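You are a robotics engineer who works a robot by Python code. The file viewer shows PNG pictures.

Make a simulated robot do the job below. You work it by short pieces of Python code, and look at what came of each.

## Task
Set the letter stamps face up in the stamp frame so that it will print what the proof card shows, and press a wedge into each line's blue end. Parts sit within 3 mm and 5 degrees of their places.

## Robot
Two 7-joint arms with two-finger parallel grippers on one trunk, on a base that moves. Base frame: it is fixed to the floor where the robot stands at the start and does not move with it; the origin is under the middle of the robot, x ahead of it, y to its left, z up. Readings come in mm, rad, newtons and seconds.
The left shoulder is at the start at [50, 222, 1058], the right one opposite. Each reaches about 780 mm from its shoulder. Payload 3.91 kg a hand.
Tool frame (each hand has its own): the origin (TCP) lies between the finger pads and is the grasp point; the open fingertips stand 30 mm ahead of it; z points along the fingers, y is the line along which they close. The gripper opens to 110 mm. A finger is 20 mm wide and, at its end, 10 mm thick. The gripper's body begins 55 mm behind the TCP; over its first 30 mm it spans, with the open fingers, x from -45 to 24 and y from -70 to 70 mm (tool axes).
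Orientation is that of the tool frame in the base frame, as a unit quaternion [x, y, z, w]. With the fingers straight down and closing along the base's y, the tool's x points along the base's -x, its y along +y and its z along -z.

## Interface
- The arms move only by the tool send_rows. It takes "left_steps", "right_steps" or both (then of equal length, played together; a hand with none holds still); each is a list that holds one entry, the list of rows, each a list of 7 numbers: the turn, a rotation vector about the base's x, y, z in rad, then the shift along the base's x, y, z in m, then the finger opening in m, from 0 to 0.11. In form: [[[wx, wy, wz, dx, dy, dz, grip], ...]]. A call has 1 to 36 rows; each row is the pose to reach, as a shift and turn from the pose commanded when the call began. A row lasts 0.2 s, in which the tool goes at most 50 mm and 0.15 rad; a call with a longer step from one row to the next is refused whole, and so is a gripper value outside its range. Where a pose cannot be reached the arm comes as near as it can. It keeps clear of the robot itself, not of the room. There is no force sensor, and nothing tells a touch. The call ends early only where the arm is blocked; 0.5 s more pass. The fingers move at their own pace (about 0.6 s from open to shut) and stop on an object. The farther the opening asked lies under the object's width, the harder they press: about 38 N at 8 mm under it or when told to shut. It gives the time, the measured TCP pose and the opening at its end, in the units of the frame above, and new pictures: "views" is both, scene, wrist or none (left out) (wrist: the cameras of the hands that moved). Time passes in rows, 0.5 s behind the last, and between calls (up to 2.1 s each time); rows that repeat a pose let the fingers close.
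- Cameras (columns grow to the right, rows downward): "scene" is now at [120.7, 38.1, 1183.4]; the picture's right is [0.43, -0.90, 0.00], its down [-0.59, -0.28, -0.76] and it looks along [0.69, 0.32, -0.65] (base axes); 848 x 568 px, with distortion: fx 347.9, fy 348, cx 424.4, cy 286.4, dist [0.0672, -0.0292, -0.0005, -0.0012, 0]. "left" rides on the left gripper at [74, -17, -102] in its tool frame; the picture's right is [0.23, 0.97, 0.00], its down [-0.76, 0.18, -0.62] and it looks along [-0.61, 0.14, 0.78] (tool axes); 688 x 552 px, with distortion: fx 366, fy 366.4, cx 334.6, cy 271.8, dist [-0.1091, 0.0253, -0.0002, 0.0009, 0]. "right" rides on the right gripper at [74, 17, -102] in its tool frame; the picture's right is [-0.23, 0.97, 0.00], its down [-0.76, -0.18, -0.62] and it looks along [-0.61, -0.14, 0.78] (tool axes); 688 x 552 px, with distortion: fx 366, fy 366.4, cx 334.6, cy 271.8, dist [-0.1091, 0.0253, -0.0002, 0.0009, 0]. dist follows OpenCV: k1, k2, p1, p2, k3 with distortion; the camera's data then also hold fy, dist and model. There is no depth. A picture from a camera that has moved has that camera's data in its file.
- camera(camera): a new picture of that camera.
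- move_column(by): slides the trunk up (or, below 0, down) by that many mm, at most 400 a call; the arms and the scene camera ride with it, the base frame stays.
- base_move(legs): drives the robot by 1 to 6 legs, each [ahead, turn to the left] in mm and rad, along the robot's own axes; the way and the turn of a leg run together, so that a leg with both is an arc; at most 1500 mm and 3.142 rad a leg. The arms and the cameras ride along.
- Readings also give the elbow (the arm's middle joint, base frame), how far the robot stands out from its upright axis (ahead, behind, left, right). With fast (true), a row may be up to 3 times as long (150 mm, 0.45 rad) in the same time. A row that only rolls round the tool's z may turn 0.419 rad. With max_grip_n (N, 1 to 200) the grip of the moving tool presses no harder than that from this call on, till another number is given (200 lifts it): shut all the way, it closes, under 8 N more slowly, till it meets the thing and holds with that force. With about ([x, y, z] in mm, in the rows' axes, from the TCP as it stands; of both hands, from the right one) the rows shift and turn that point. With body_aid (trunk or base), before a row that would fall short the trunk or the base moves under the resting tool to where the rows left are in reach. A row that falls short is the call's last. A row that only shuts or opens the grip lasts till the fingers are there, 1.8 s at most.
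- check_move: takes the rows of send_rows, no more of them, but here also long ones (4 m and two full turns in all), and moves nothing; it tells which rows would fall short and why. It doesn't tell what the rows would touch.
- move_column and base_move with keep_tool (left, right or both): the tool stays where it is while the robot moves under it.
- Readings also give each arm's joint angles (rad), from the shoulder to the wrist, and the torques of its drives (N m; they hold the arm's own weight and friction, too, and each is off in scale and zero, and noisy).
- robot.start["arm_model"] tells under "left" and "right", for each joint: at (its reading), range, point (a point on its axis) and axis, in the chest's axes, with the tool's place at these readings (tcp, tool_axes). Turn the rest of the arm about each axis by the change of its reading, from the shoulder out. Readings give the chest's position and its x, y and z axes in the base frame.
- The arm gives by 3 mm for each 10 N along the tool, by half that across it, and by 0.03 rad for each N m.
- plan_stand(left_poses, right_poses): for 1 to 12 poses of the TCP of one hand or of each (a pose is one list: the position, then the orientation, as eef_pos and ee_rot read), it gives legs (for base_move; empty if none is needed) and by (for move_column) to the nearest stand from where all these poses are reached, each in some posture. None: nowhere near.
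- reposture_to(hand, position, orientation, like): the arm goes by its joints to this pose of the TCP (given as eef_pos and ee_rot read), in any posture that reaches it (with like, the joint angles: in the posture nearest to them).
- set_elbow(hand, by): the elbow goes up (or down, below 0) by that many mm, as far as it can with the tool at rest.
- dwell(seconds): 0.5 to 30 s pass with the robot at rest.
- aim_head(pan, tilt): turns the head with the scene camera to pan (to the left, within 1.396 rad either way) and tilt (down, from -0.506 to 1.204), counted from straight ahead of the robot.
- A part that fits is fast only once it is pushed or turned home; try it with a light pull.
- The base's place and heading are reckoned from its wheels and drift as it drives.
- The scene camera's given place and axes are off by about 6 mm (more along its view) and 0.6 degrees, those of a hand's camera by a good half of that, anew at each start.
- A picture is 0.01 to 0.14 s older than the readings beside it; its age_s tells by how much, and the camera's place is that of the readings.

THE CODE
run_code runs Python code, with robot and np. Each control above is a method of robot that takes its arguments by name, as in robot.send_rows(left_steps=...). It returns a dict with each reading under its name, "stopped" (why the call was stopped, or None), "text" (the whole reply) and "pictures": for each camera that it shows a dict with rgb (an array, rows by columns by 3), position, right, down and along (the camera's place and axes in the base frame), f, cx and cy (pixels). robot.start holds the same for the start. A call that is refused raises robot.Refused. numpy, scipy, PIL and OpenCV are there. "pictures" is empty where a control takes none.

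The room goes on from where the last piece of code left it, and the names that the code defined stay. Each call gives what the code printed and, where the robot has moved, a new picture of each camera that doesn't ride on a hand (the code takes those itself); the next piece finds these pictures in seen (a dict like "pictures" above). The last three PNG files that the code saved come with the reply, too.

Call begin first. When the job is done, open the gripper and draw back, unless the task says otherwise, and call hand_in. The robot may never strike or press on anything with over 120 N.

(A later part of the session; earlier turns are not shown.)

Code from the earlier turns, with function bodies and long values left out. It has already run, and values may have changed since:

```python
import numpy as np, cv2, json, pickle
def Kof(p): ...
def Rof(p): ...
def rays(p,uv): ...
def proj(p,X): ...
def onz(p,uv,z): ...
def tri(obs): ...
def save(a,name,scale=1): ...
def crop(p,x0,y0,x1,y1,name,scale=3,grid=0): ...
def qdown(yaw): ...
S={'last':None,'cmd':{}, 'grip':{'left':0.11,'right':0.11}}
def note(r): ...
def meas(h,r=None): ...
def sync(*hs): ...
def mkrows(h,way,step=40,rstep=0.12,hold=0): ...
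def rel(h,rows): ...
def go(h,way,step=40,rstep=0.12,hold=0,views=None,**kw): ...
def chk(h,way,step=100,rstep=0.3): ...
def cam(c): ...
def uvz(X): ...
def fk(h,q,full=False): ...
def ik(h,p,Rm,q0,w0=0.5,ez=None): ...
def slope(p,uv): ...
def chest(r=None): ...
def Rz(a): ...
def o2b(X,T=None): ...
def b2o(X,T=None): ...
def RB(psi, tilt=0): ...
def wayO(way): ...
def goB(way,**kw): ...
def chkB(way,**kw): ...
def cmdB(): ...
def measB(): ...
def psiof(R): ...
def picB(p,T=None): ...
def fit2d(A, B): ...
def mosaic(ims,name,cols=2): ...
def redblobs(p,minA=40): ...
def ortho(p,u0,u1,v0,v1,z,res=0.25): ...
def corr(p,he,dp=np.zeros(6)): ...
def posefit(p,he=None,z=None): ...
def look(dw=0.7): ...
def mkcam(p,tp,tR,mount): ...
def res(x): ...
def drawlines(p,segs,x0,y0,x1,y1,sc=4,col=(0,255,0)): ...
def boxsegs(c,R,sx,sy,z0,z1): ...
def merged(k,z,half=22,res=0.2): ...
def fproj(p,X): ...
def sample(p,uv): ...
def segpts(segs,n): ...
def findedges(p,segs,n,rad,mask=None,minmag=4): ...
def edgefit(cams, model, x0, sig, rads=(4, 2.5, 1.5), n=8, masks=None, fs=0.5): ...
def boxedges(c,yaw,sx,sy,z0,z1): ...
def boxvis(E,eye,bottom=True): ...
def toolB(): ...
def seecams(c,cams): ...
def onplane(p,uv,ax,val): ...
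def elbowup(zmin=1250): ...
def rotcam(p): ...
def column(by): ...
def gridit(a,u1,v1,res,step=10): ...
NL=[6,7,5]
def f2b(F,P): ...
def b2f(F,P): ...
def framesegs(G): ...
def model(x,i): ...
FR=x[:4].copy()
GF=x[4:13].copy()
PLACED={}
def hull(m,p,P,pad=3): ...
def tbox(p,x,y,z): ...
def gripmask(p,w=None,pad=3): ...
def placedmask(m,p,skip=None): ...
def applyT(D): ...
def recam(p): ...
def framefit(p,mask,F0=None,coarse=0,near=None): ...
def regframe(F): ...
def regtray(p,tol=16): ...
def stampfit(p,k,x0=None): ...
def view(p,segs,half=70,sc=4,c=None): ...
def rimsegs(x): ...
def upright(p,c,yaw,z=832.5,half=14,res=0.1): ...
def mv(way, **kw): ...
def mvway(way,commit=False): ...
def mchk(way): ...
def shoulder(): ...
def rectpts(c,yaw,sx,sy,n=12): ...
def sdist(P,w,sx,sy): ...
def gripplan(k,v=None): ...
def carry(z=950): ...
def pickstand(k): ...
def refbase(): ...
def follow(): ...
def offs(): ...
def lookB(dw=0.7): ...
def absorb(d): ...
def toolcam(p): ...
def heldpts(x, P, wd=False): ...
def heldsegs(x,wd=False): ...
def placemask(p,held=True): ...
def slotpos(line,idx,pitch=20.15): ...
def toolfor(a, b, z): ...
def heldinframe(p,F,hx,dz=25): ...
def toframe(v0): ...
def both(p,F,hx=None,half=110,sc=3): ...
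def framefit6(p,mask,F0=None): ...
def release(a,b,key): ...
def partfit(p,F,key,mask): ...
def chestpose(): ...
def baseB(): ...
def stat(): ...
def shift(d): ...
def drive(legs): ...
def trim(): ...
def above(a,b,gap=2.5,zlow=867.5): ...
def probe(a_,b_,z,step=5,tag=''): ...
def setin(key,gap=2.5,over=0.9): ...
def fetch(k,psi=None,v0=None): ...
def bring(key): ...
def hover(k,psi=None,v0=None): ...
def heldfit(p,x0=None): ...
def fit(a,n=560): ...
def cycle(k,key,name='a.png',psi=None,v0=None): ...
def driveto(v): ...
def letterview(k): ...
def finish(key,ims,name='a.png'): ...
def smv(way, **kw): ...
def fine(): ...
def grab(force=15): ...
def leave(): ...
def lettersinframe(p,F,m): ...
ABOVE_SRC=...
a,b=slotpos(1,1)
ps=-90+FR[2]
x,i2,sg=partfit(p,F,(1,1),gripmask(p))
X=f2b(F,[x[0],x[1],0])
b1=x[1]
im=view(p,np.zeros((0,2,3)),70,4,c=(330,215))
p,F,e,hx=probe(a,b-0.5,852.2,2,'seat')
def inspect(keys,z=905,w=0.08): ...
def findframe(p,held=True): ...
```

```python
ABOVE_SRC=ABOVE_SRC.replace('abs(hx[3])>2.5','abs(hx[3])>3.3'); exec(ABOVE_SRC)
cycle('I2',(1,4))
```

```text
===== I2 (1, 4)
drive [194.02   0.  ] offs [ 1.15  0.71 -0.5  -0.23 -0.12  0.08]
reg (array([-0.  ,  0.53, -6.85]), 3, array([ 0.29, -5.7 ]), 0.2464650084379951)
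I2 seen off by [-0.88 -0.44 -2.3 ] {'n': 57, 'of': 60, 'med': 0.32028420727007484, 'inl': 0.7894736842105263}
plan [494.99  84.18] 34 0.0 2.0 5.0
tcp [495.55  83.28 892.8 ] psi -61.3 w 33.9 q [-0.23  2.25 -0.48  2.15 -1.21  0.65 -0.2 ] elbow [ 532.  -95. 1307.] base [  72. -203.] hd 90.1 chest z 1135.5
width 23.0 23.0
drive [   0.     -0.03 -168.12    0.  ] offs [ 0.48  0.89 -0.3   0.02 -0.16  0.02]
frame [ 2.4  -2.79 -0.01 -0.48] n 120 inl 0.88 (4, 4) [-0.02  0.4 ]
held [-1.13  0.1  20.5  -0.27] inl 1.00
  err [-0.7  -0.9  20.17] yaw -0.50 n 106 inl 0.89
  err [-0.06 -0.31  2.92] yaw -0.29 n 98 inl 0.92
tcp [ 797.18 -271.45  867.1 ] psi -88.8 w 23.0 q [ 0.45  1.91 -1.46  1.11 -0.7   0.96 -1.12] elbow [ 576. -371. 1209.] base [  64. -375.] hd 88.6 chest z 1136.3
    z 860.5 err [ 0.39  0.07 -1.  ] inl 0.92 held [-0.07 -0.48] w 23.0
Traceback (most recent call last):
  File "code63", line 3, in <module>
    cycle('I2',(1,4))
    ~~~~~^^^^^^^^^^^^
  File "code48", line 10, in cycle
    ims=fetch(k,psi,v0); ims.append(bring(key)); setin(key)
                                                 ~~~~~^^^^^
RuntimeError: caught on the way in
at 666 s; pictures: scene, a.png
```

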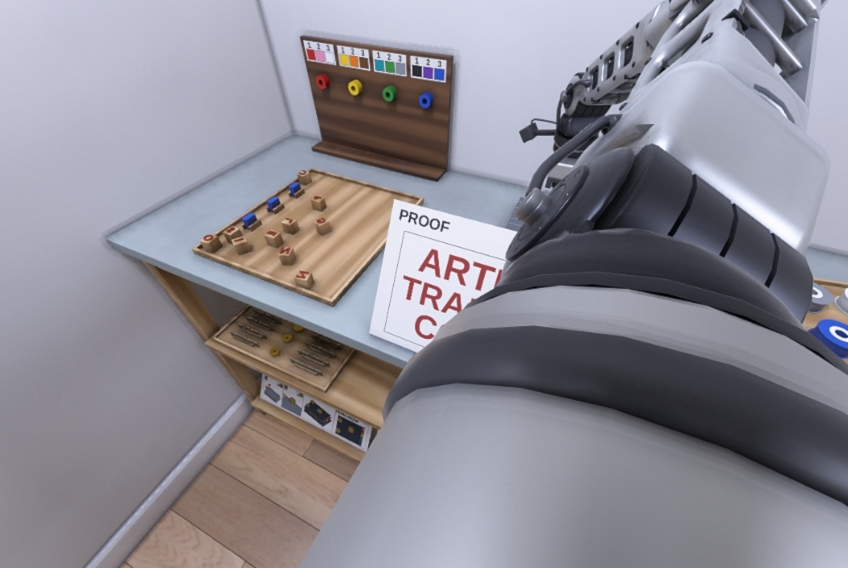

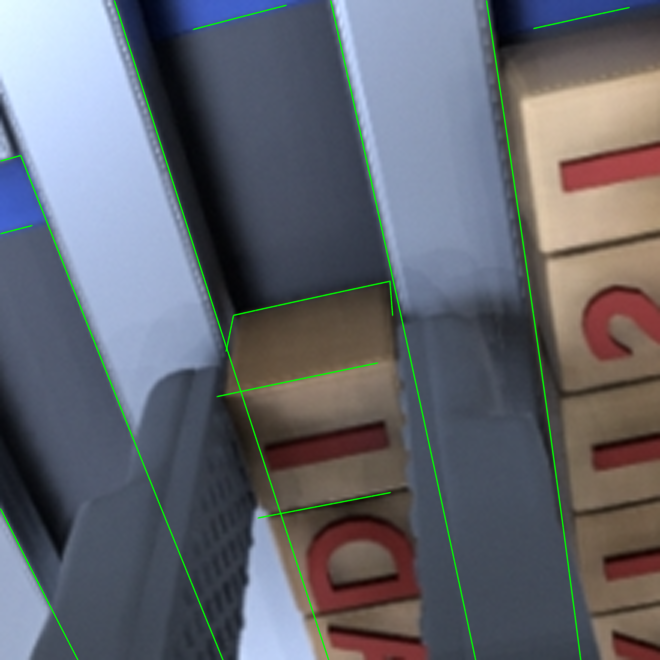

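```python
a,b=slotpos(1,4); p=lookB(); print(heldfit(p)); im0=both(p,FR,heldfit(p)[0])
im=above(a,b); p=lookB(); hx=heldfit(p)[0]; print(hx); mosaic([im0,both(p,S['F'],hx)],'a.png')
```

```text
(array([-0.02,  0.1 , 20.5 , -0.17]), {'n': 36, 'of': 36, 'med': 0.2708738746093612, 'inl': 1.0})
frame [-1.29 -0.62 -0.47  0.64] n 122 inl 0.87 (4, 4) [-0.29  1.07]
held [-0.03  0.1  20.5  -0.16] inl 1.00
  err [-0.82 -0.57 20.83] yaw 0.08 n 112 inl 0.91
  err [0.01 0.3  2.77] yaw 0.12 n 98 inl 0.89
[-0.01  0.1  20.5  -0.18]
at 672 s; pictures: scene, a.png
```

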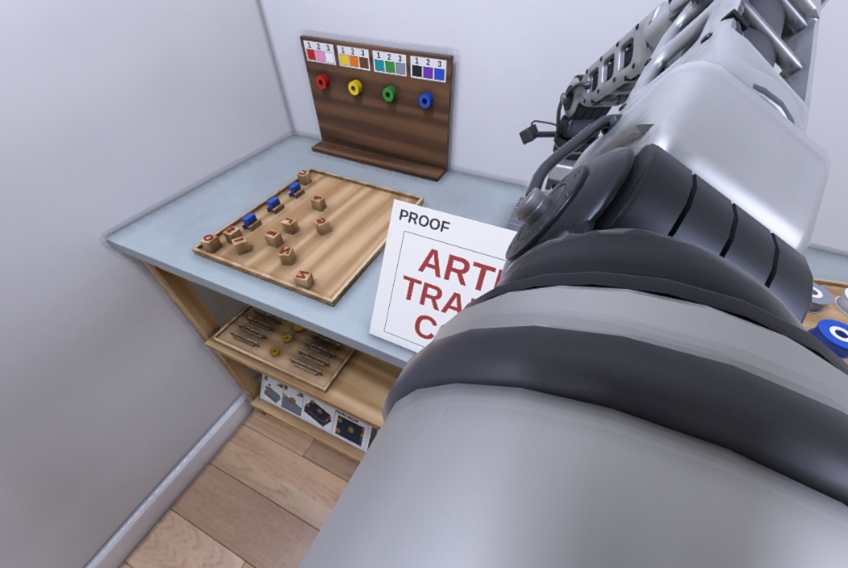

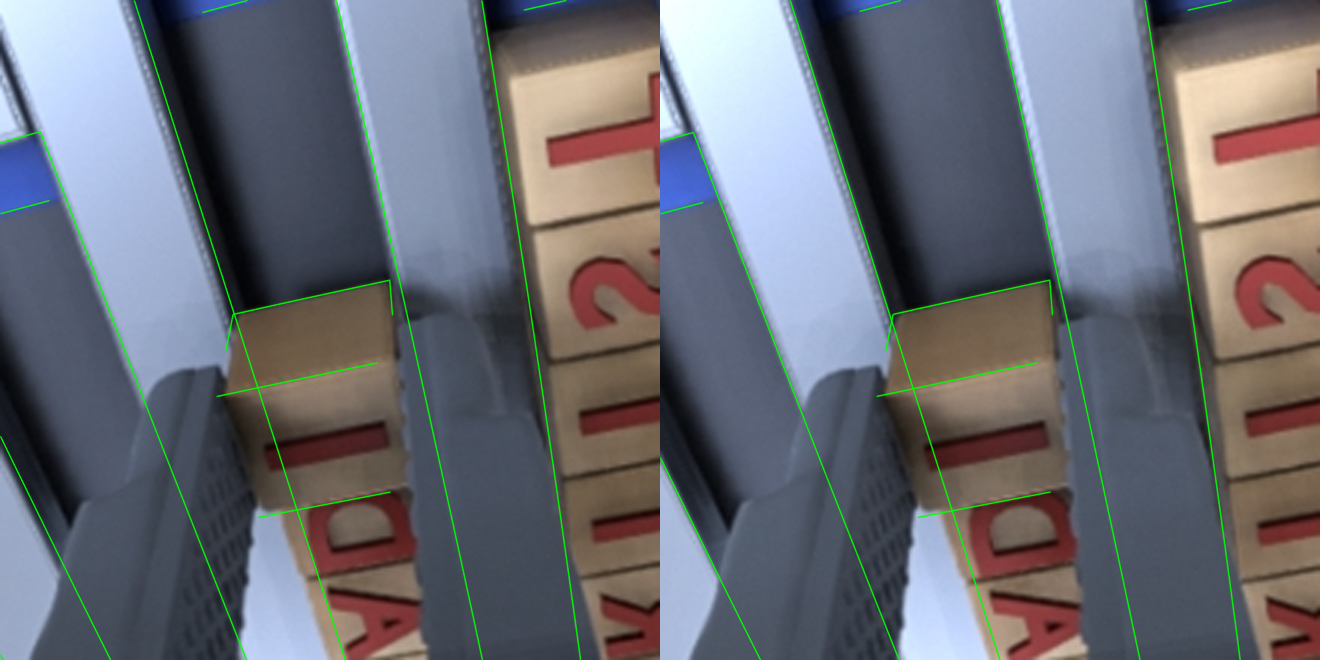

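```python
qs=[S['pre'],S['shut'],p]
mosaic([view(q,np.zeros((0,2,3)),45,6,c=(325,210)) for q in qs],'a.png',3)
for q in qs:
    t=toolcam(q); bl=[b_ for b_ in redblobs(q,60) if np.linalg.norm(b_.mean(0)-[328,228])<14]
    X=onz(t,bl[0],19); print(X.mean(0),np.percentile(X[:,1],[1,99]),len(bl[0]))
    print(edgefit([t],lambda x,i:heldsegs([x[0],0.1,x[1],x[2]]),[-1,21.5,0],[3,3,.2],rads=(4,2.5,2),n=12,fs=1.0))
```

```text
Traceback (most recent call last):
  File "code65", line 6, in <module>
    X=onz(t,bl[0],19); print(X.mean(0),np.percentile(X[:,1],[1,99]),len(bl[0]))
            ~~^^^
IndexError: list index out of range
at 672 s; pictures: a.png
```

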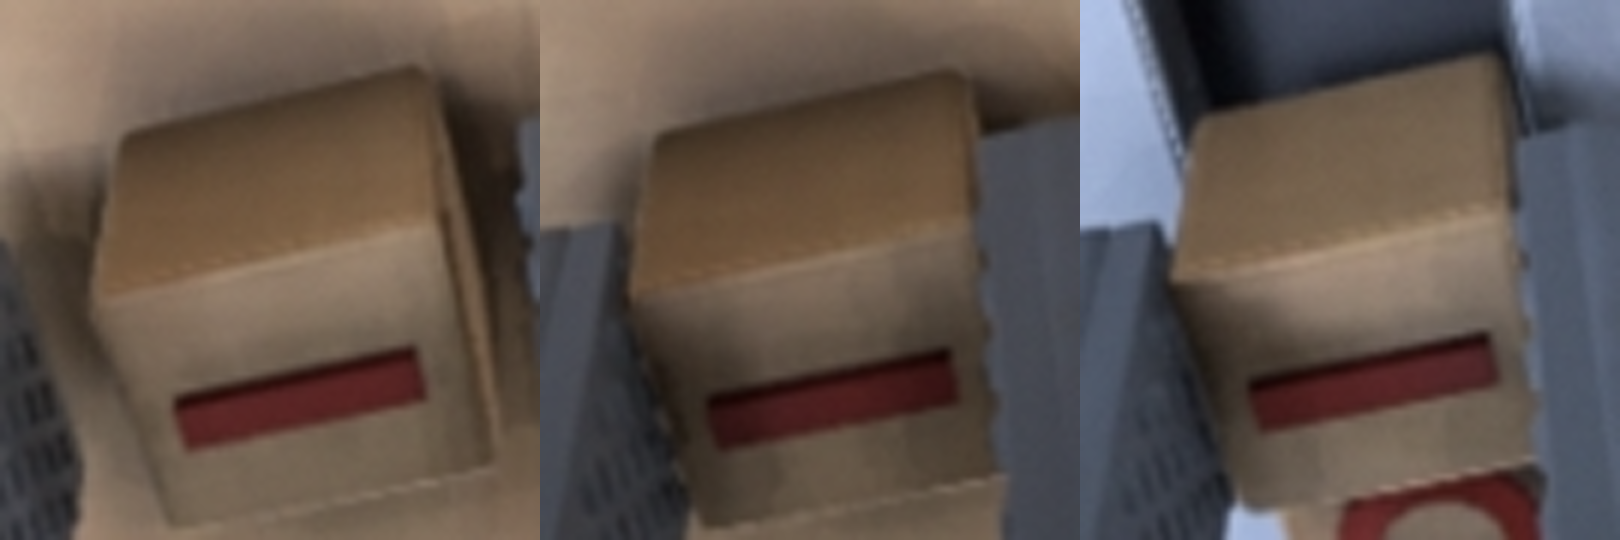

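```python
for q in qs[1:]:
    print(edgefit([toolcam(q)],lambda x,i:heldsegs([x[0],0.1,x[1],x[2]]),[-1,21.,0],[3,3,.2],rads=(4,2.5,2),n=12,fs=1.0))
setin((1,4)); save(inspect([(1,2),(1,3),(1,4)]),'a.png')
```

```text
(array([-2.39, 23.05,  0.09]), {'n': 60, 'of': 60, 'med': 0.14173576453273531, 'inl': 0.8333333333333334})
(array([-0.16, 20.82, -0.03]), {'n': 60, 'of': 60, 'med': 0.34149608433126505, 'inl': 0.6666666666666666})
    z 860.5 err [ 0.02  0.12 -0.77] inl 0.83 held [-0.05 -0.45] w 23.0
    z 853.8 err [0.15 0.02 1.67] inl 0.88 held [-0.01  0.02] w 23.0
Traceback (most recent call last):
  File "code66", line 4, in <module>
    setin((1,4)); save(inspect([(1,2),(1,3),(1,4)]),'a.png')
    ~~~~~^^^^^^^
RuntimeError: caught on the way in
at 676 s; pictures: scene, a.png
```

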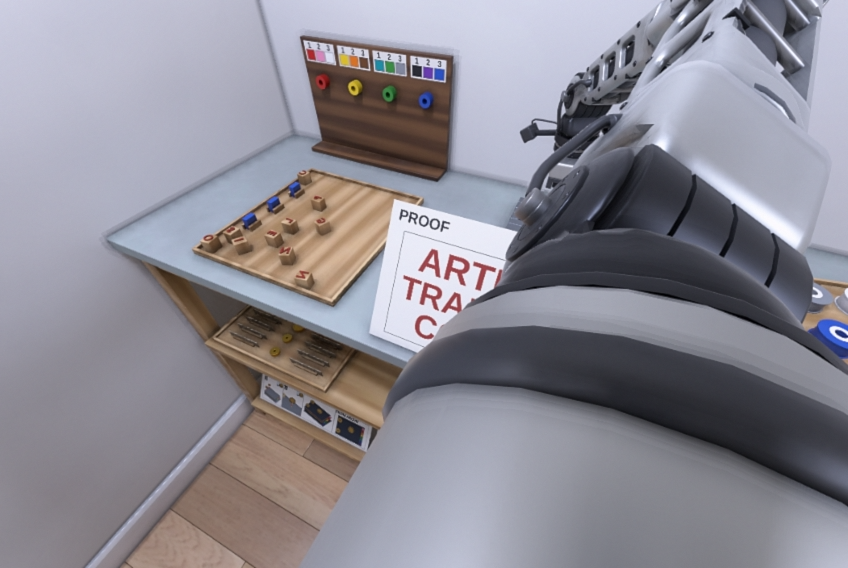

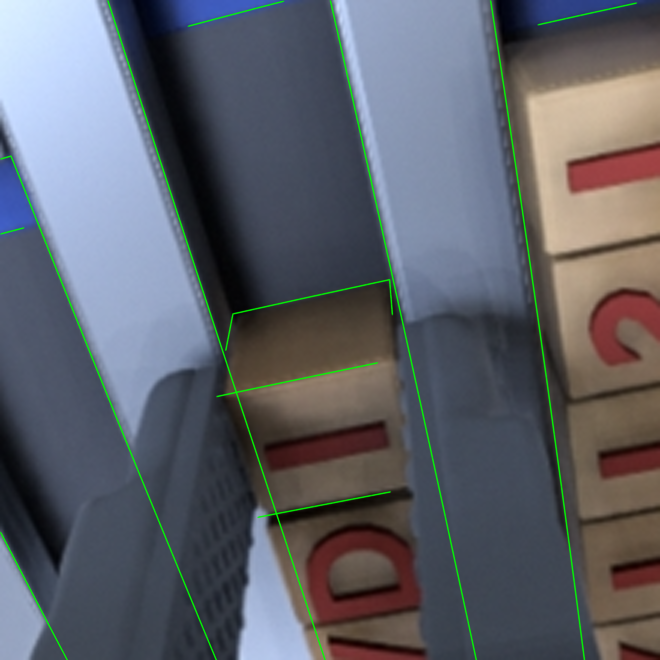

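```python
S['hz']=23.0
def heldfit(p,x0=None):
    wd=S['held'][0]=='W'; t=toolcam(p); z=S['hz']
    x,info=edgefit([t],lambda x,i:heldsegs([x[0],0.1,z,x[1]],wd)[:2 if wd else 3],[(-5 if wd else -2) if x0 is None else x0[0],0],[2,.2],rads=(4,2.5,2),n=12,fs=1.0)
    info['inl']=float(info['med']<0.9)
    return np.array([x[0],0.1,z,x[1]]),info
def setin(key,gap=2.5,over=0.9):
    a,b=slotpos(*key); dz=S['hx'][2]-20.5
    for z,lim in ((860.5,1.3),(853.8,2.6)):
        p,F,e,hx=probe(a,b+gap,z+dz,4)
        if e[2]>lim or not -1<hx[0]-S['hx'][0]<1.6:
            save(both(p,F,hx),'a.png'); mv([(toolfor(a,b+gap,870+dz),None,None,6)]); raise RuntimeError('caught on the way in')
    up=max(e[2],0)+(0.8 if e[2]>0.7 else 0)
    mv([(toolfor(a,b+gap,853.8+dz+up),None),(toolfor(a,b-over,853.8+dz+up),None,None,1.5)],hold=1)
    p,F,e,hx=probe(a,b-over*0.6,852.0+dz+up,2,'seat')
    release(a,b,key)
p=lookB(); S['hx']=heldfit(p)[0]; print(S['hx']); im=both(p,FR,S['hx'])
mv([(toolfor(a,b+2.5,869.5),None)]); p=lookB(); F,info=framefit(p,placemask(p)); e=heldinframe(p,F,S['hx'])-[a,b+2.5,0]; print(e)
assert abs(e[0])<0.35
setin((1,4)); mosaic([fit(im),fit(inspect([(1,2),(1,3),(1,4)]))],'a.png')
```

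```text
[-1.32  0.1  23.    0.25]
[-0.22 -0.2   2.43]
    z 863.0 err [-0.25 -0.39 -0.37] inl 0.88 held [-1.36  0.1 ] w 23.0
    z 856.3 err [ 0.21  0.23 -0.29] inl 0.84 held [-1.37  0.21] w 23.0
   seat z 854.5 err [0.32 0.22 1.01] inl 0.83 held [-1.3   0.29] w 23.0
A1 (1, 2) off nominal [0.35 0.13] yaw -1.0 letter [ 0.15 -0.27]
D (1, 3) off nominal [ 0.15 -0.09] yaw -0.2 letter [ 0.25 -0.66]
I2 (1, 4) off nominal [ 0.21 -0.37] yaw 0.4 letter [ 0.23 -0.46]
at 687 s; pictures: scene, a.png
```

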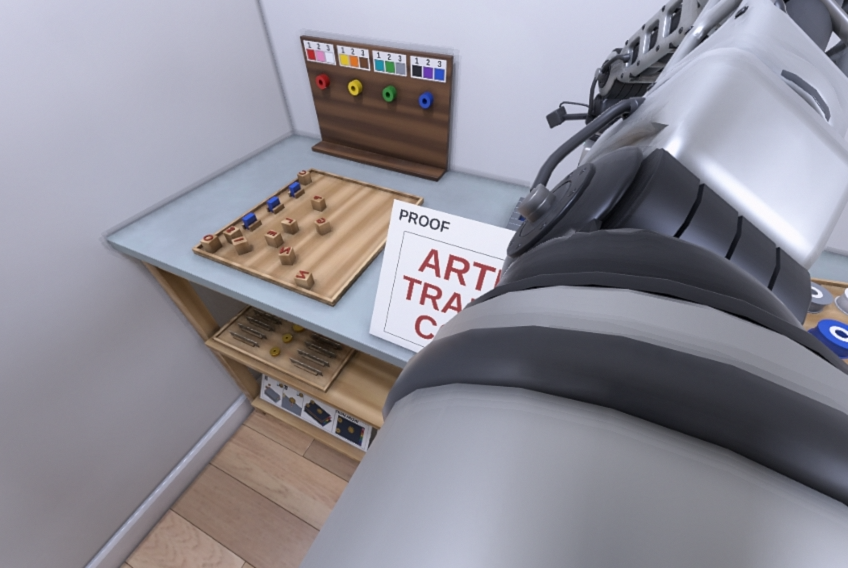

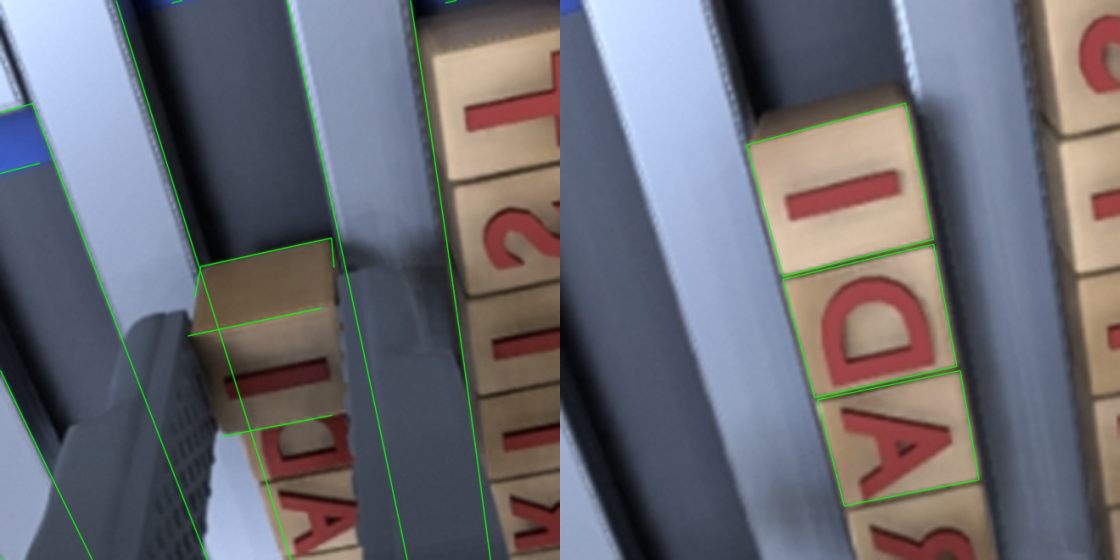

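```python
ZG=850.6; S['hz']=19.5
leave(); im=hover('N2'); save(letterview('N2'),'a.png'); stat()
```

```text
drive [181.34   0.  ] offs [-0.27 -0.91  0.7   0.    0.    0.02]
reg (array([0.01, 6.28, 7.82]), 4, array([8.56, 1.17]), 0.3184548675787046)
N2 seen off by [ 0.09  0.94 -0.75] {'n': 60, 'of': 60, 'med': 0.3419720138554714, 'inl': 0.7166666666666667}
plan [450.76  76.37] 34 0.0 2.0 5.0
tcp [450.53  75.2  892.9 ] psi -169.2 w 33.9 q [-0.39  2.45 -0.37  2.29 -1.17  0.46  1.82] elbow [ 490.  -55. 1338.] base [  71. -196.] hd 88.2 chest z 1137.3
top width 15.48 bottom width 15.48 areas 34638 34036
tcp [449.92  76.95 892.6 ] psi -169.6 w 33.9 q [-0.31  2.28 -0.34  2.28 -1.35  0.63  1.94] elbow [ 529.  -83. 1309.] base [  71. -196.] hd 88.3 chest z 1137.7
at 700 s; pictures: scene, a.png
```

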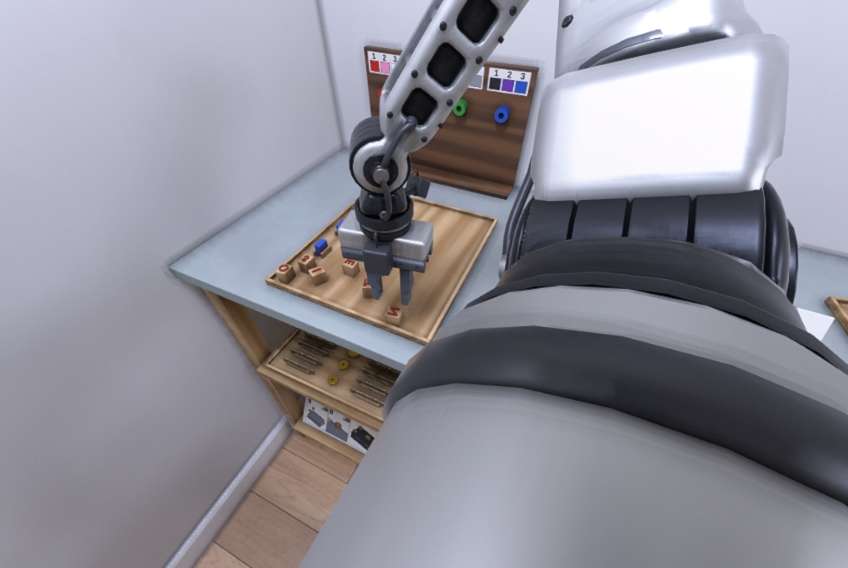

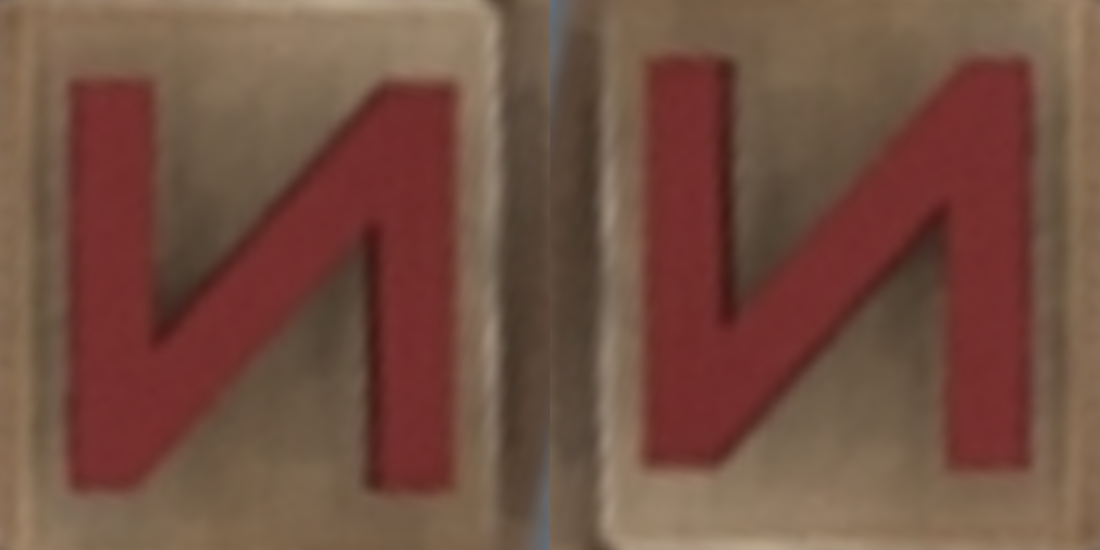

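```python
im=hover('N2',v0=baseB()[1]); finish((1,5),[im])
```

```text
reg (array([-0.  , -0.03,  0.4 ]), 4, array([-0.4 ,  1.48]), 0.293735904829012)
N2 seen off by [-0.08  0.25 -0.45] {'n': 60, 'of': 60, 'med': 0.2627766954158508, 'inl': 0.7833333333333333}
plan [450.76  76.37] 34 0.0 2.0 5.0
tcp [451.64  77.96 893.4 ] psi -168.9 w 33.7 q [-0.3   2.29 -0.34  2.28 -1.34  0.63  1.93] elbow [ 526.  -82. 1312.] base [  71. -195.] hd 88.4 chest z 1137.8
width 23.1 23.1
drive [-155.75    0.  ] offs [-0.39 -0.77  0.5  -0.18  0.14 -0.14]
frame [ 1.57 -1.8  -0.2  -0.33] n 113 inl 0.87 (5, 5) [-0.39  0.52]
held [-2.11  0.1  19.5   4.93] inl 1.00
Traceback (most recent call last):
  File "code69", line 2, in <module>
    im=hover('N2',v0=baseB()[1]); finish((1,5),[im])
                                  ~~~~~~^^^^^^^^^^^^
  File "code51", line 3, in finish
    p=grab(); ims=ims+[view(p,np.zeros((0,2,3)),70,4,c=(330,215))]; ims.append(bring(key)); setin(key)
                                                                               ~~~~~^^^^^
RuntimeError: held fit
at 717 s; pictures: scene, a.png
```

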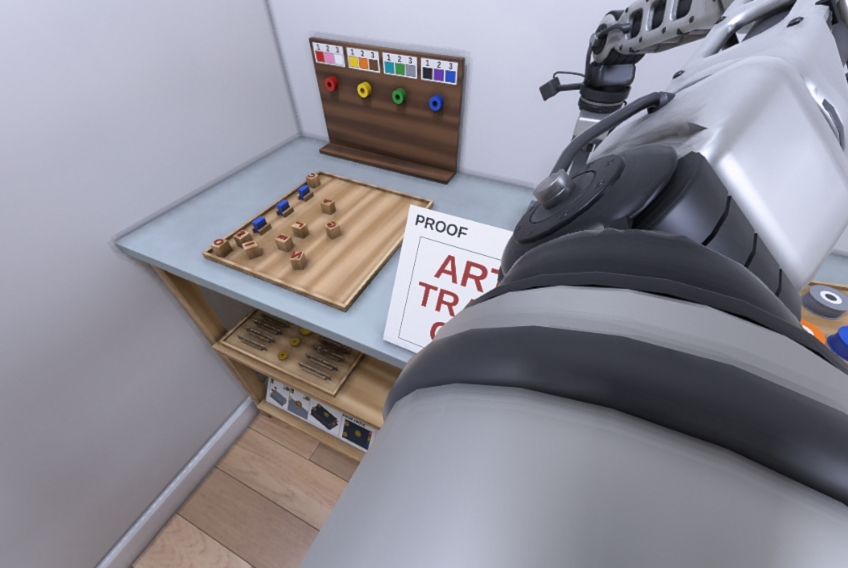

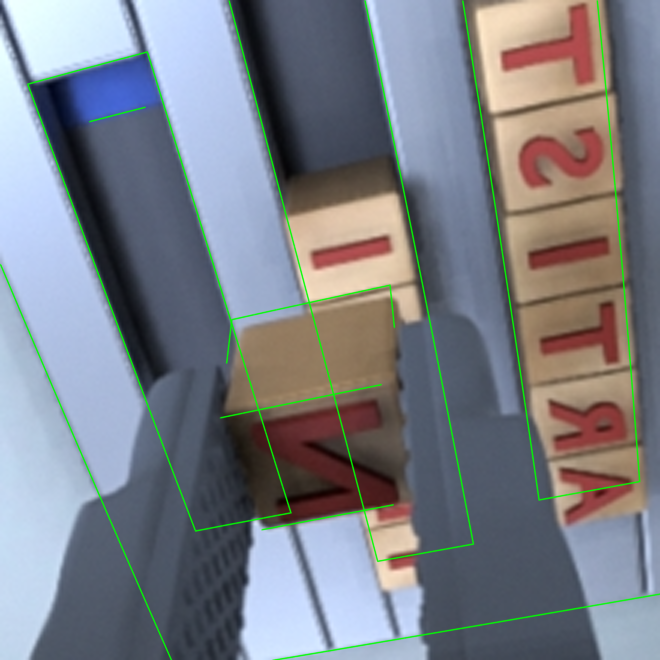

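```python
ABOVE_SRC=r'''
def above(a,b,gap=2.5,zlow=867.0):
    ps=-90+FR[2]; wd=S['held'][0]=='W'
    P=f2b(FR,[a*0.4,22,0]); smv([([P[0],P[1],945],ps)]); elbowup(1170)
    p=lookB(); trim(); p=recam(p); F,info=findframe(p); print('frame',F-FR,'n',info['n'],'inl %.2f'%info['inl'],info['letters'],info['vs letters'])
    if info['inl']<0.72: save(drawlines(p,f2b(F,framesegs(GF)),100,0,600,350,2),'a.png'); raise RuntimeError('frame fit')
    regframe(F); shift(np.array([0,0,-(F[3]-FR[3]+0.25)*0.7,0,0,0])); S['hx']=hx=np.array([-5 if wd else -2,0.1,S['hz'],0])
    smv([(toolfor(a,b+gap,895),ps),(toolfor(a,b+gap,885),ps,None,10)])
    for it in range(9):
        if it:
            if it>1: mv([(toolfor(a,b+gap,zlow+8),ps,None,10)])
            mv([(toolfor(a,b+gap,zlow),ps,None,6)])
        p=lookB(); F,info=framefit(p,placemask(p))
        e=heldinframe(p,F,hx*[1,1,1,0])-[a,b+gap,0]; print('  err',e,'yaw %.2f'%(F[2]-FR[2]),'n',info['n'],'inl %.2f'%info['inl'])
        if info['inl']<0.55 or np.linalg.norm(e[:2])>3: save(both(p,F,hx),'a.png'); raise RuntimeError('frame fit near')
        if it==0:
            hx,i2=heldfit(p); print('held',hx,i2['med']); S['hx']=hx
            if abs(hx[3])>2.5 or i2['inl']<0.6: save(both(p,F,hx),'a.png'); raise RuntimeError('held fit')
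            if abs(F[2]-FR[2])>0.2: ps+=0.7*(F[2]-FR[2])
        elif abs(e[0])<0.22 and abs(e[1])<1.3: break
        applyT(np.r_[0,Rz(np.radians(FR[2])).apply([e[0]*(1 if it==0 else .7),e[1]*(.7 if it==0 else .4),0])[:2]])
    else: save(both(p,F,hx),'a.png'); raise RuntimeError('no convergence')
    S['F']=F; S['e']=e; return both(p,F,hx)
'''
exec(ABOVE_SRC)
im=above(*slotpos(1,5)); setin((1,5)); mosaic([fit(im),fit(inspect([(1,3),(1,4),(1,5)]))],'a.png')
```

```text
frame [-0.65 -1.78 -0.22 -0.09] n 115 inl 0.87 (5, 5) [-0.25  0.53]
  err [-0.61 -0.01 21.47] yaw 0.11 n 100 inl 0.86
held [-2.34  0.1  19.5   1.5 ] 0.4625023644106987
  err [-0.09  0.06  3.33] yaw 0.10 n 90 inl 0.87
    z 859.5 err [ 0.06  1.05 -0.71] inl 0.84 held [-1.61 -0.61] w 23.1
    z 852.8 err [ 0.08  1.03 -0.12] inl 0.86 held [-2.01  0.17] w 23.1
   seat z 851.0 err [0.16 0.75 1.55] inl 0.82 held [-3.76  5.59] w 23.1
D (1, 3) off nominal [ 0.07 -0.07] yaw -0.8 letter [ 0.07 -0.65]
I2 (1, 4) off nominal [ 0.11 -0.47] yaw -0.0 letter [ 0.14 -0.43]
N2 (1, 5) off nominal [ 0.19 -0.36] yaw 0.2 letter [ 0.3  -0.47]
at 731 s; pictures: scene, a.png
```

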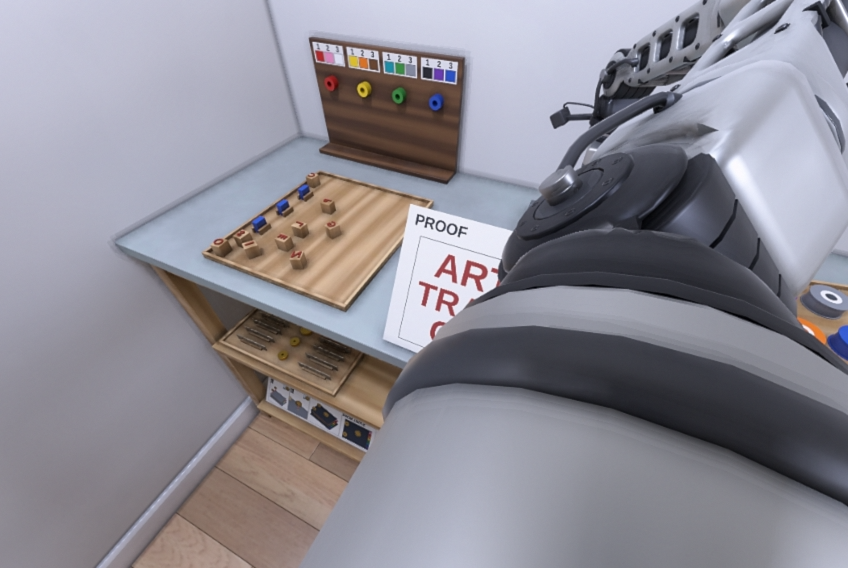

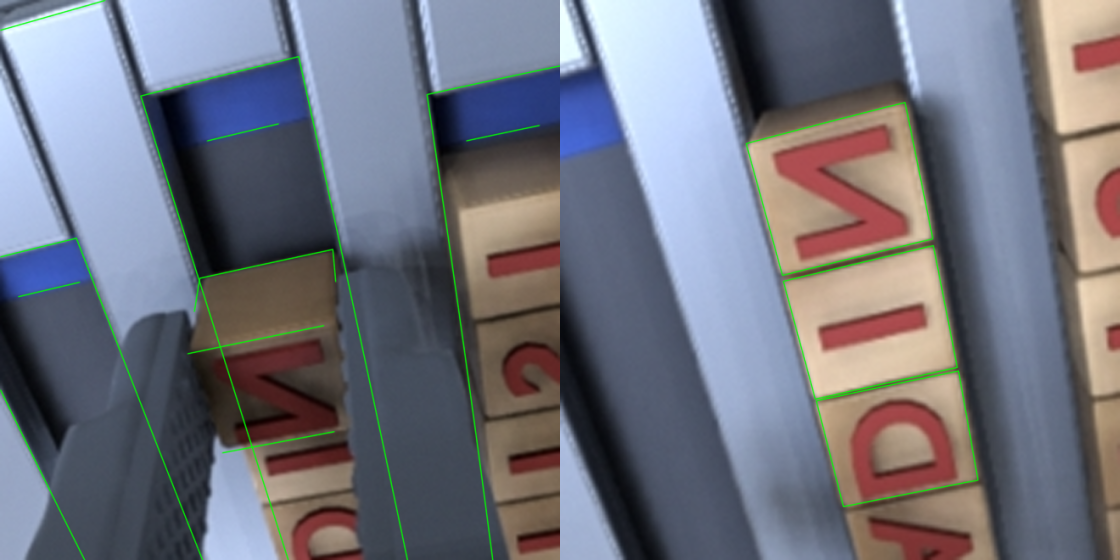

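```python
cycle('G',(1,6))
```

```text
===== G (1, 6)
drive [182.9   0. ] offs [ 0.01  0.98  1.3  -0.37  0.27  0.1 ]
reg (array([0.01, 4.24, 0.74]), 5, array([ 5.94, -3.4 ]), 0.15162564633661235)
G seen off by [ 0.58 -0.15 -1.69] {'n': 56, 'of': 60, 'med': 0.302351510421783, 'inl': 0.7321428571428571}
plan [591.57 145.18] 34 0.0 2.0 5.0
tcp [592.39 145.33 893.2 ] psi -110.3 w 34.1 q [-0.08  1.9  -0.42  1.77 -1.3   1.04  0.39] elbow [ 580. -109. 1227.] base [  73. -168.] hd 88.4 chest z 1136.4
width 23.3 23.3
drive [-163.86    0.  ] offs [-0.48 -2.05 -0.4  -0.09  0.07 -0.34]
frame [ 3.36 -3.61 -0.46  0.48] n 116 inl 0.81 (5, 5) [-0.43  1.09]
  err [ 0.59  1.04 22.02] yaw -0.01 n 80 inl 0.86
held [-2.32  0.1  19.5   1.71] 0.2370496982273895
  err [-0.12 -0.35  4.65] yaw -0.01 n 65 inl 0.85
tcp [ 797.63 -230.08  868.  ] psi -88.7 w 23.3 q [ 0.67  1.92 -1.55  1.11 -0.85  1.01 -1.06] elbow [ 571. -345. 1200.] base [  64. -333.] hd 88.7 chest z 1136.2
    z 859.5 err [-0.19  0.35 -0.31] inl 0.85 held [-2.37  1.81] w 23.3
    z 852.8 err [-0.24  0.18  0.32] inl 0.84 held [-1.91  0.48] w 23.3
   seat z 851.3213250228928 err [0.14 0.33 1.8 ] inl 0.85 held [-1.82  0.53] w 23.3
I2 (1, 4) off nominal [ 0.09 -0.31] yaw -0.2 letter [ 0.11 -0.62]
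N2 (1, 5) off nominal [0.12 0.22] yaw 0.6 letter [ 0.19 -0.68]
G (1, 6) off nominal [ 0.1  -0.71] yaw 0.2 letter [ 0.3  -0.69]
at 766 s; pictures: scene, a.png
```

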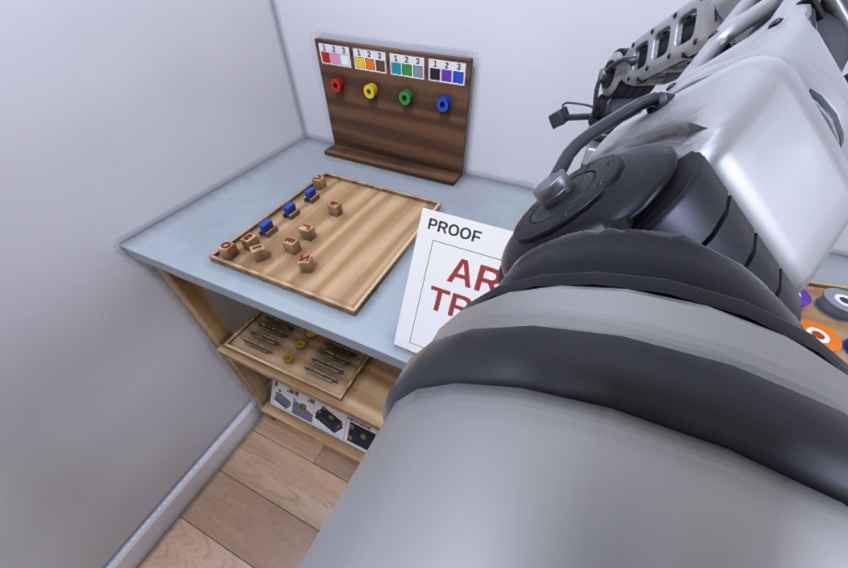

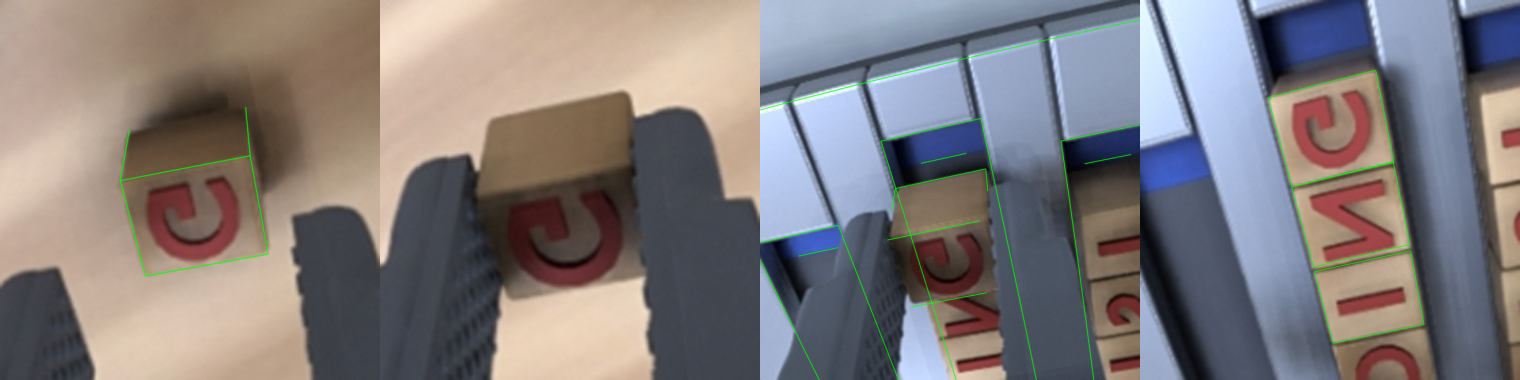

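```python
cycle('C',(2,0),v0=70)
```

```text
===== C (2, 0)
drive [  0.     0.02 403.94   0.  ] offs [-1.57 -2.02  1.7  -0.09  0.07 -0.32]
reg (array([0.01, 4.93, 4.33]), 3, array([ 7.61, -2.04]), 0.2530809078122715)
C seen off by [ 0.3   1.16 -0.89] {'n': 55, 'of': 60, 'med': 0.3016585205990717, 'inl': 0.7090909090909091}
plan [732.76 302.73] 34 0.0 2.0 5.0
tcp [733.24 299.28 893.9 ] psi -97.1 w 33.9 q [ 0.3   1.92 -0.98  1.36 -1.04  1.04 -0.46] elbow [ 576.   97. 1222.] base [70. 71.] hd 89.2 chest z 1137.2
width 23.3 23.3
drive [-502.55    0.  ] offs [-1.41 -0.73  1.6   0.18 -0.14 -0.44]
frame [ 2.84  1.18 -0.07 -1.46] n 126 inl 0.91 (9, 9) [-0.01  0.11]
  err [ 0.25 -2.4  19.57] yaw -0.16 n 43 inl 0.91
held [-1.25  0.1  19.5   0.07] 0.5626035266927427
  err [-0.28  1.62  5.37] yaw -0.16 n 39 inl 0.56
  err [-0.06  1.39  5.18] yaw -0.10 n 40 inl 0.60
  err [-0.41  0.99  4.65] yaw -0.08 n 40 inl 0.60
  err [ 0.22 -0.19  4.78] yaw -0.15 n 42 inl 0.62
tcp [ 755.42 -335.17  867.2 ] psi -88.7 w 23.2 q [ 0.59  2.04 -1.57  1.37 -0.83  0.86 -0.98] elbow [ 557. -454. 1235.] base [  64. -433.] hd 89.5 chest z 1136.8
    z 859.5 err [ 0.18 -0.24  0.78] inl 0.61 held [-1.23 -0.2 ] w 23.2
    z 852.8 err [-0.27 -0.   -1.27] inl 1.00 held [-1.16  0.38] w 23.2
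   seat z 851.0 err [-0.32 -0.33  0.85] inl 1.00 held [-1.15  0.38] w 23.2
C (2, 0) off nominal [-0.17  0.84] yaw -0.4 letter [-0.06  0.8 ]
at 809 s; pictures: scene, a.png
```

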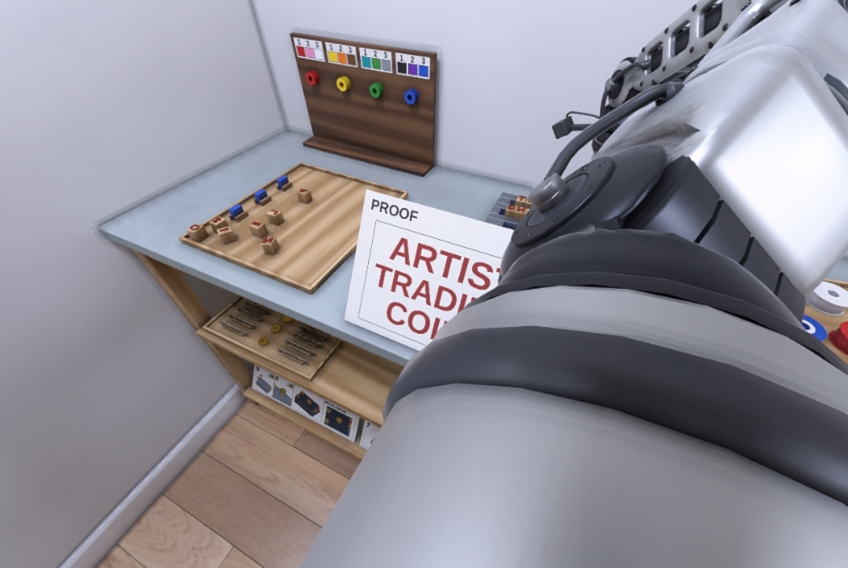

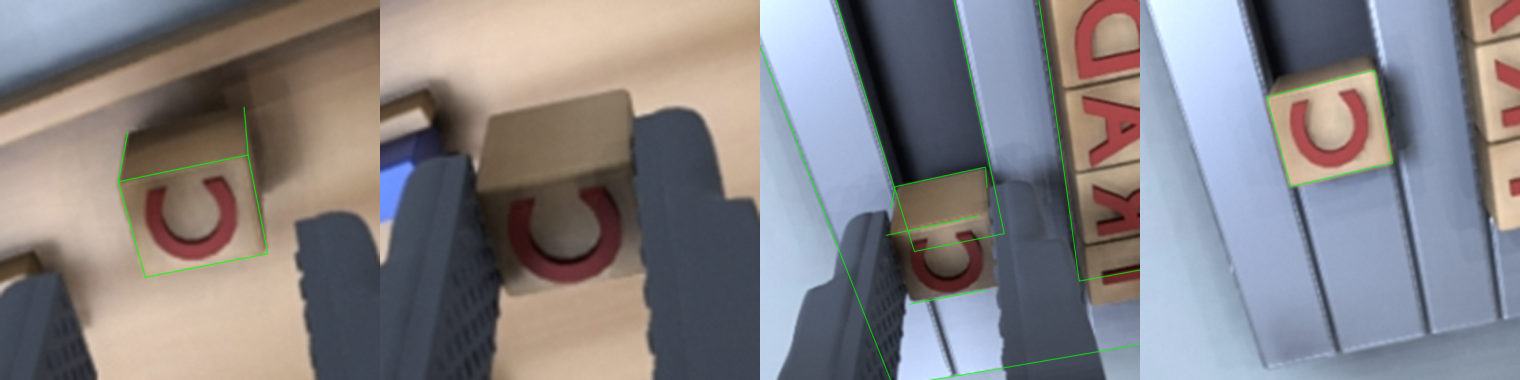

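```python
def framesegs(G):
    w,pitch,ex,sp,dep,bw,oa,ob,off=G; out=[]
    def add(A,B,n):
        A=np.array(A,float);B=np.array(B,float); out.extend([[A+(B-A)*i/n,A+(B-A)*(i+1)/n] for i in range(n)])
    for k,n in enumerate(NL):
        a=(1-k)*pitch; h=(n*sp+ex)/2
        for sg in (1,-1):
            add((a+sg*w/2,-h,0),(a+sg*w/2,h,0),4); add((a-w/2,sg*h,0),(a+w/2,sg*h,0),1)
        if (k,NL[k]) not in PLACED: add((a-w/4,h-bw,-dep),(a+w/4,h-bw,-dep),1)
    for sg in (1,-1): add((sg*oa,-ob+off,0),(sg*oa,ob+off,0),4); add((-oa,sg*ob+off,0),(oa,sg*ob+off,0),3)
    return np.array(out,float)
ABOVE_SRC=ABOVE_SRC.replace("hx,i2=heldfit(p);","hx,i2=heldfit(p,hx);").replace("[-5 if wd else -2,0.1","[-S['off'],0.1"); exec(ABOVE_SRC)
_gp=gripplan
def gripplan(k,v=None):
    r=_gp(k,v); S['off']=r[3]; return r
leave(); im=hover('O'); im2=fine(); mosaic([im,im2],'a.png')
```

```text
drive [380.14   0.  ] offs [ 1.88  0.28  0.9  -0.07 -0.09 -0.27]
reg (array([ 0.  ,  3.38, -0.49]), 4, array([ 3.75, -1.22]), 0.1323515018374035)
O seen off by [-0.42 -0.54 -0.24] {'n': 55, 'of': 60, 'med': 0.47884643170390273, 'inl': 0.6545454545454545}
plan [453.25 301.1 ] 34 0.0 4.0 3.6
tcp [453.97 301.43 893.6 ] psi -84.8 w 34.5 q [-0.57  2.32 -0.06  1.99 -1.11  0.71  0.32] elbow [ 515.  115. 1297.] base [ 71. -57.] hd 89.4 chest z 1136.6
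  fine [-0.6  -0.06 -0.41] along closing line -0.61 0.5789473684210527 34.5
  fine [ 0.72  0.87 -0.72] along closing line 0.79 0.631578947368421 34.5
  fine [ 0.02  0.26 -1.96] along closing line 0.04 0.5714285714285714 34.5
at 824 s; pictures: scene, a.png
```

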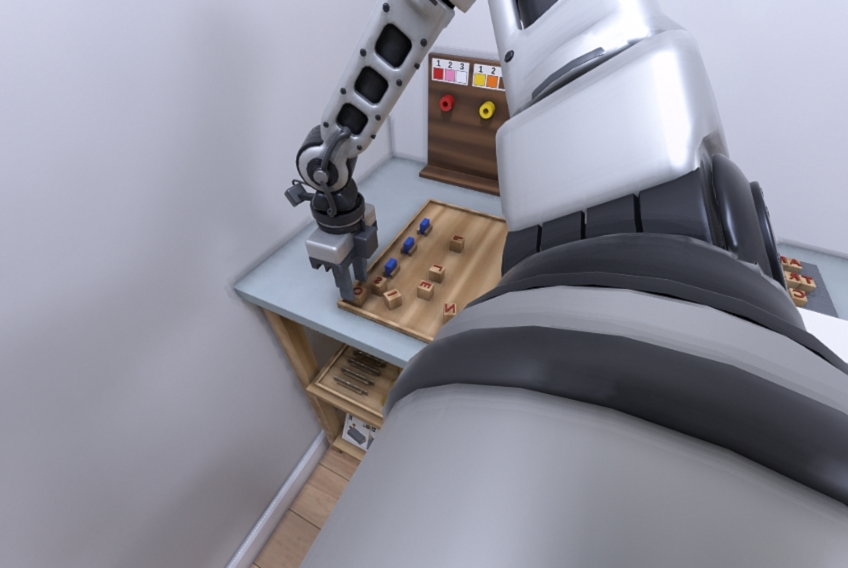

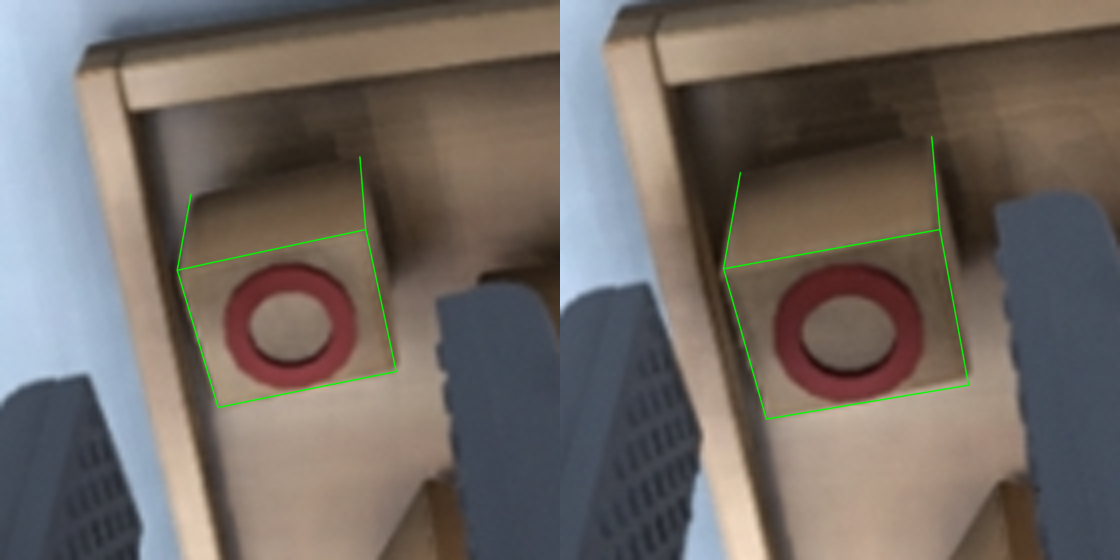

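```python
finish((2,1),[im2])
```

```text
width 23.5 23.5
drive [-353.82    0.  ] offs [-0.88 -0.73  0.8   0.    0.    0.16]
frame [ 2.34 -2.08  0.05  0.63] n 207 inl 0.80 (9, 9) [-0.21  0.78]
  err [-1.62 -0.21 23.26] yaw 0.34 n 121 inl 0.67
held [-4.26  0.1  19.5   1.07] 0.5659217677034878
  err [ 0.28 -0.02  5.51] yaw 0.08 n 100 inl 0.68
  err [ 0.15 -0.05  5.58] yaw 0.11 n 99 inl 0.68
tcp [ 753.86 -310.84  868.3 ] psi -88.5 w 23.5 q [ 0.57  2.05 -1.57  1.37 -0.81  0.86 -1.  ] elbow [ 558. -427. 1237.] base [  64. -407.] hd 89.5 chest z 1137.2
    z 859.5 err [0.04 0.57 1.58] inl 0.66 held [-4.43  1.24] w 23.5
Traceback (most recent call last):
  File "code74", line 2, in <module>
    finish((2,1),[im2])
    ~~~~~~^^^^^^^^^^^^^
  File "code51", line 3, in finish
    p=grab(); ims=ims+[view(p,np.zeros((0,2,3)),70,4,c=(330,215))]; ims.append(bring(key)); setin(key)
                                                                                            ~~~~~^^^^^
  File "code67", line 13, in setin
    save(both(p,F,hx),'a.png'); mv([(toolfor(a,b+gap,870+dz),None,None,6)]); raise RuntimeError('caught on the way in')
                                                                             ^^^^^^^^^^^^^^^^^^^^^^^^^^^^^^^^^^^^^^^^^^
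RuntimeError: caught on the way in
at 846 s; pictures: scene, a.png
```

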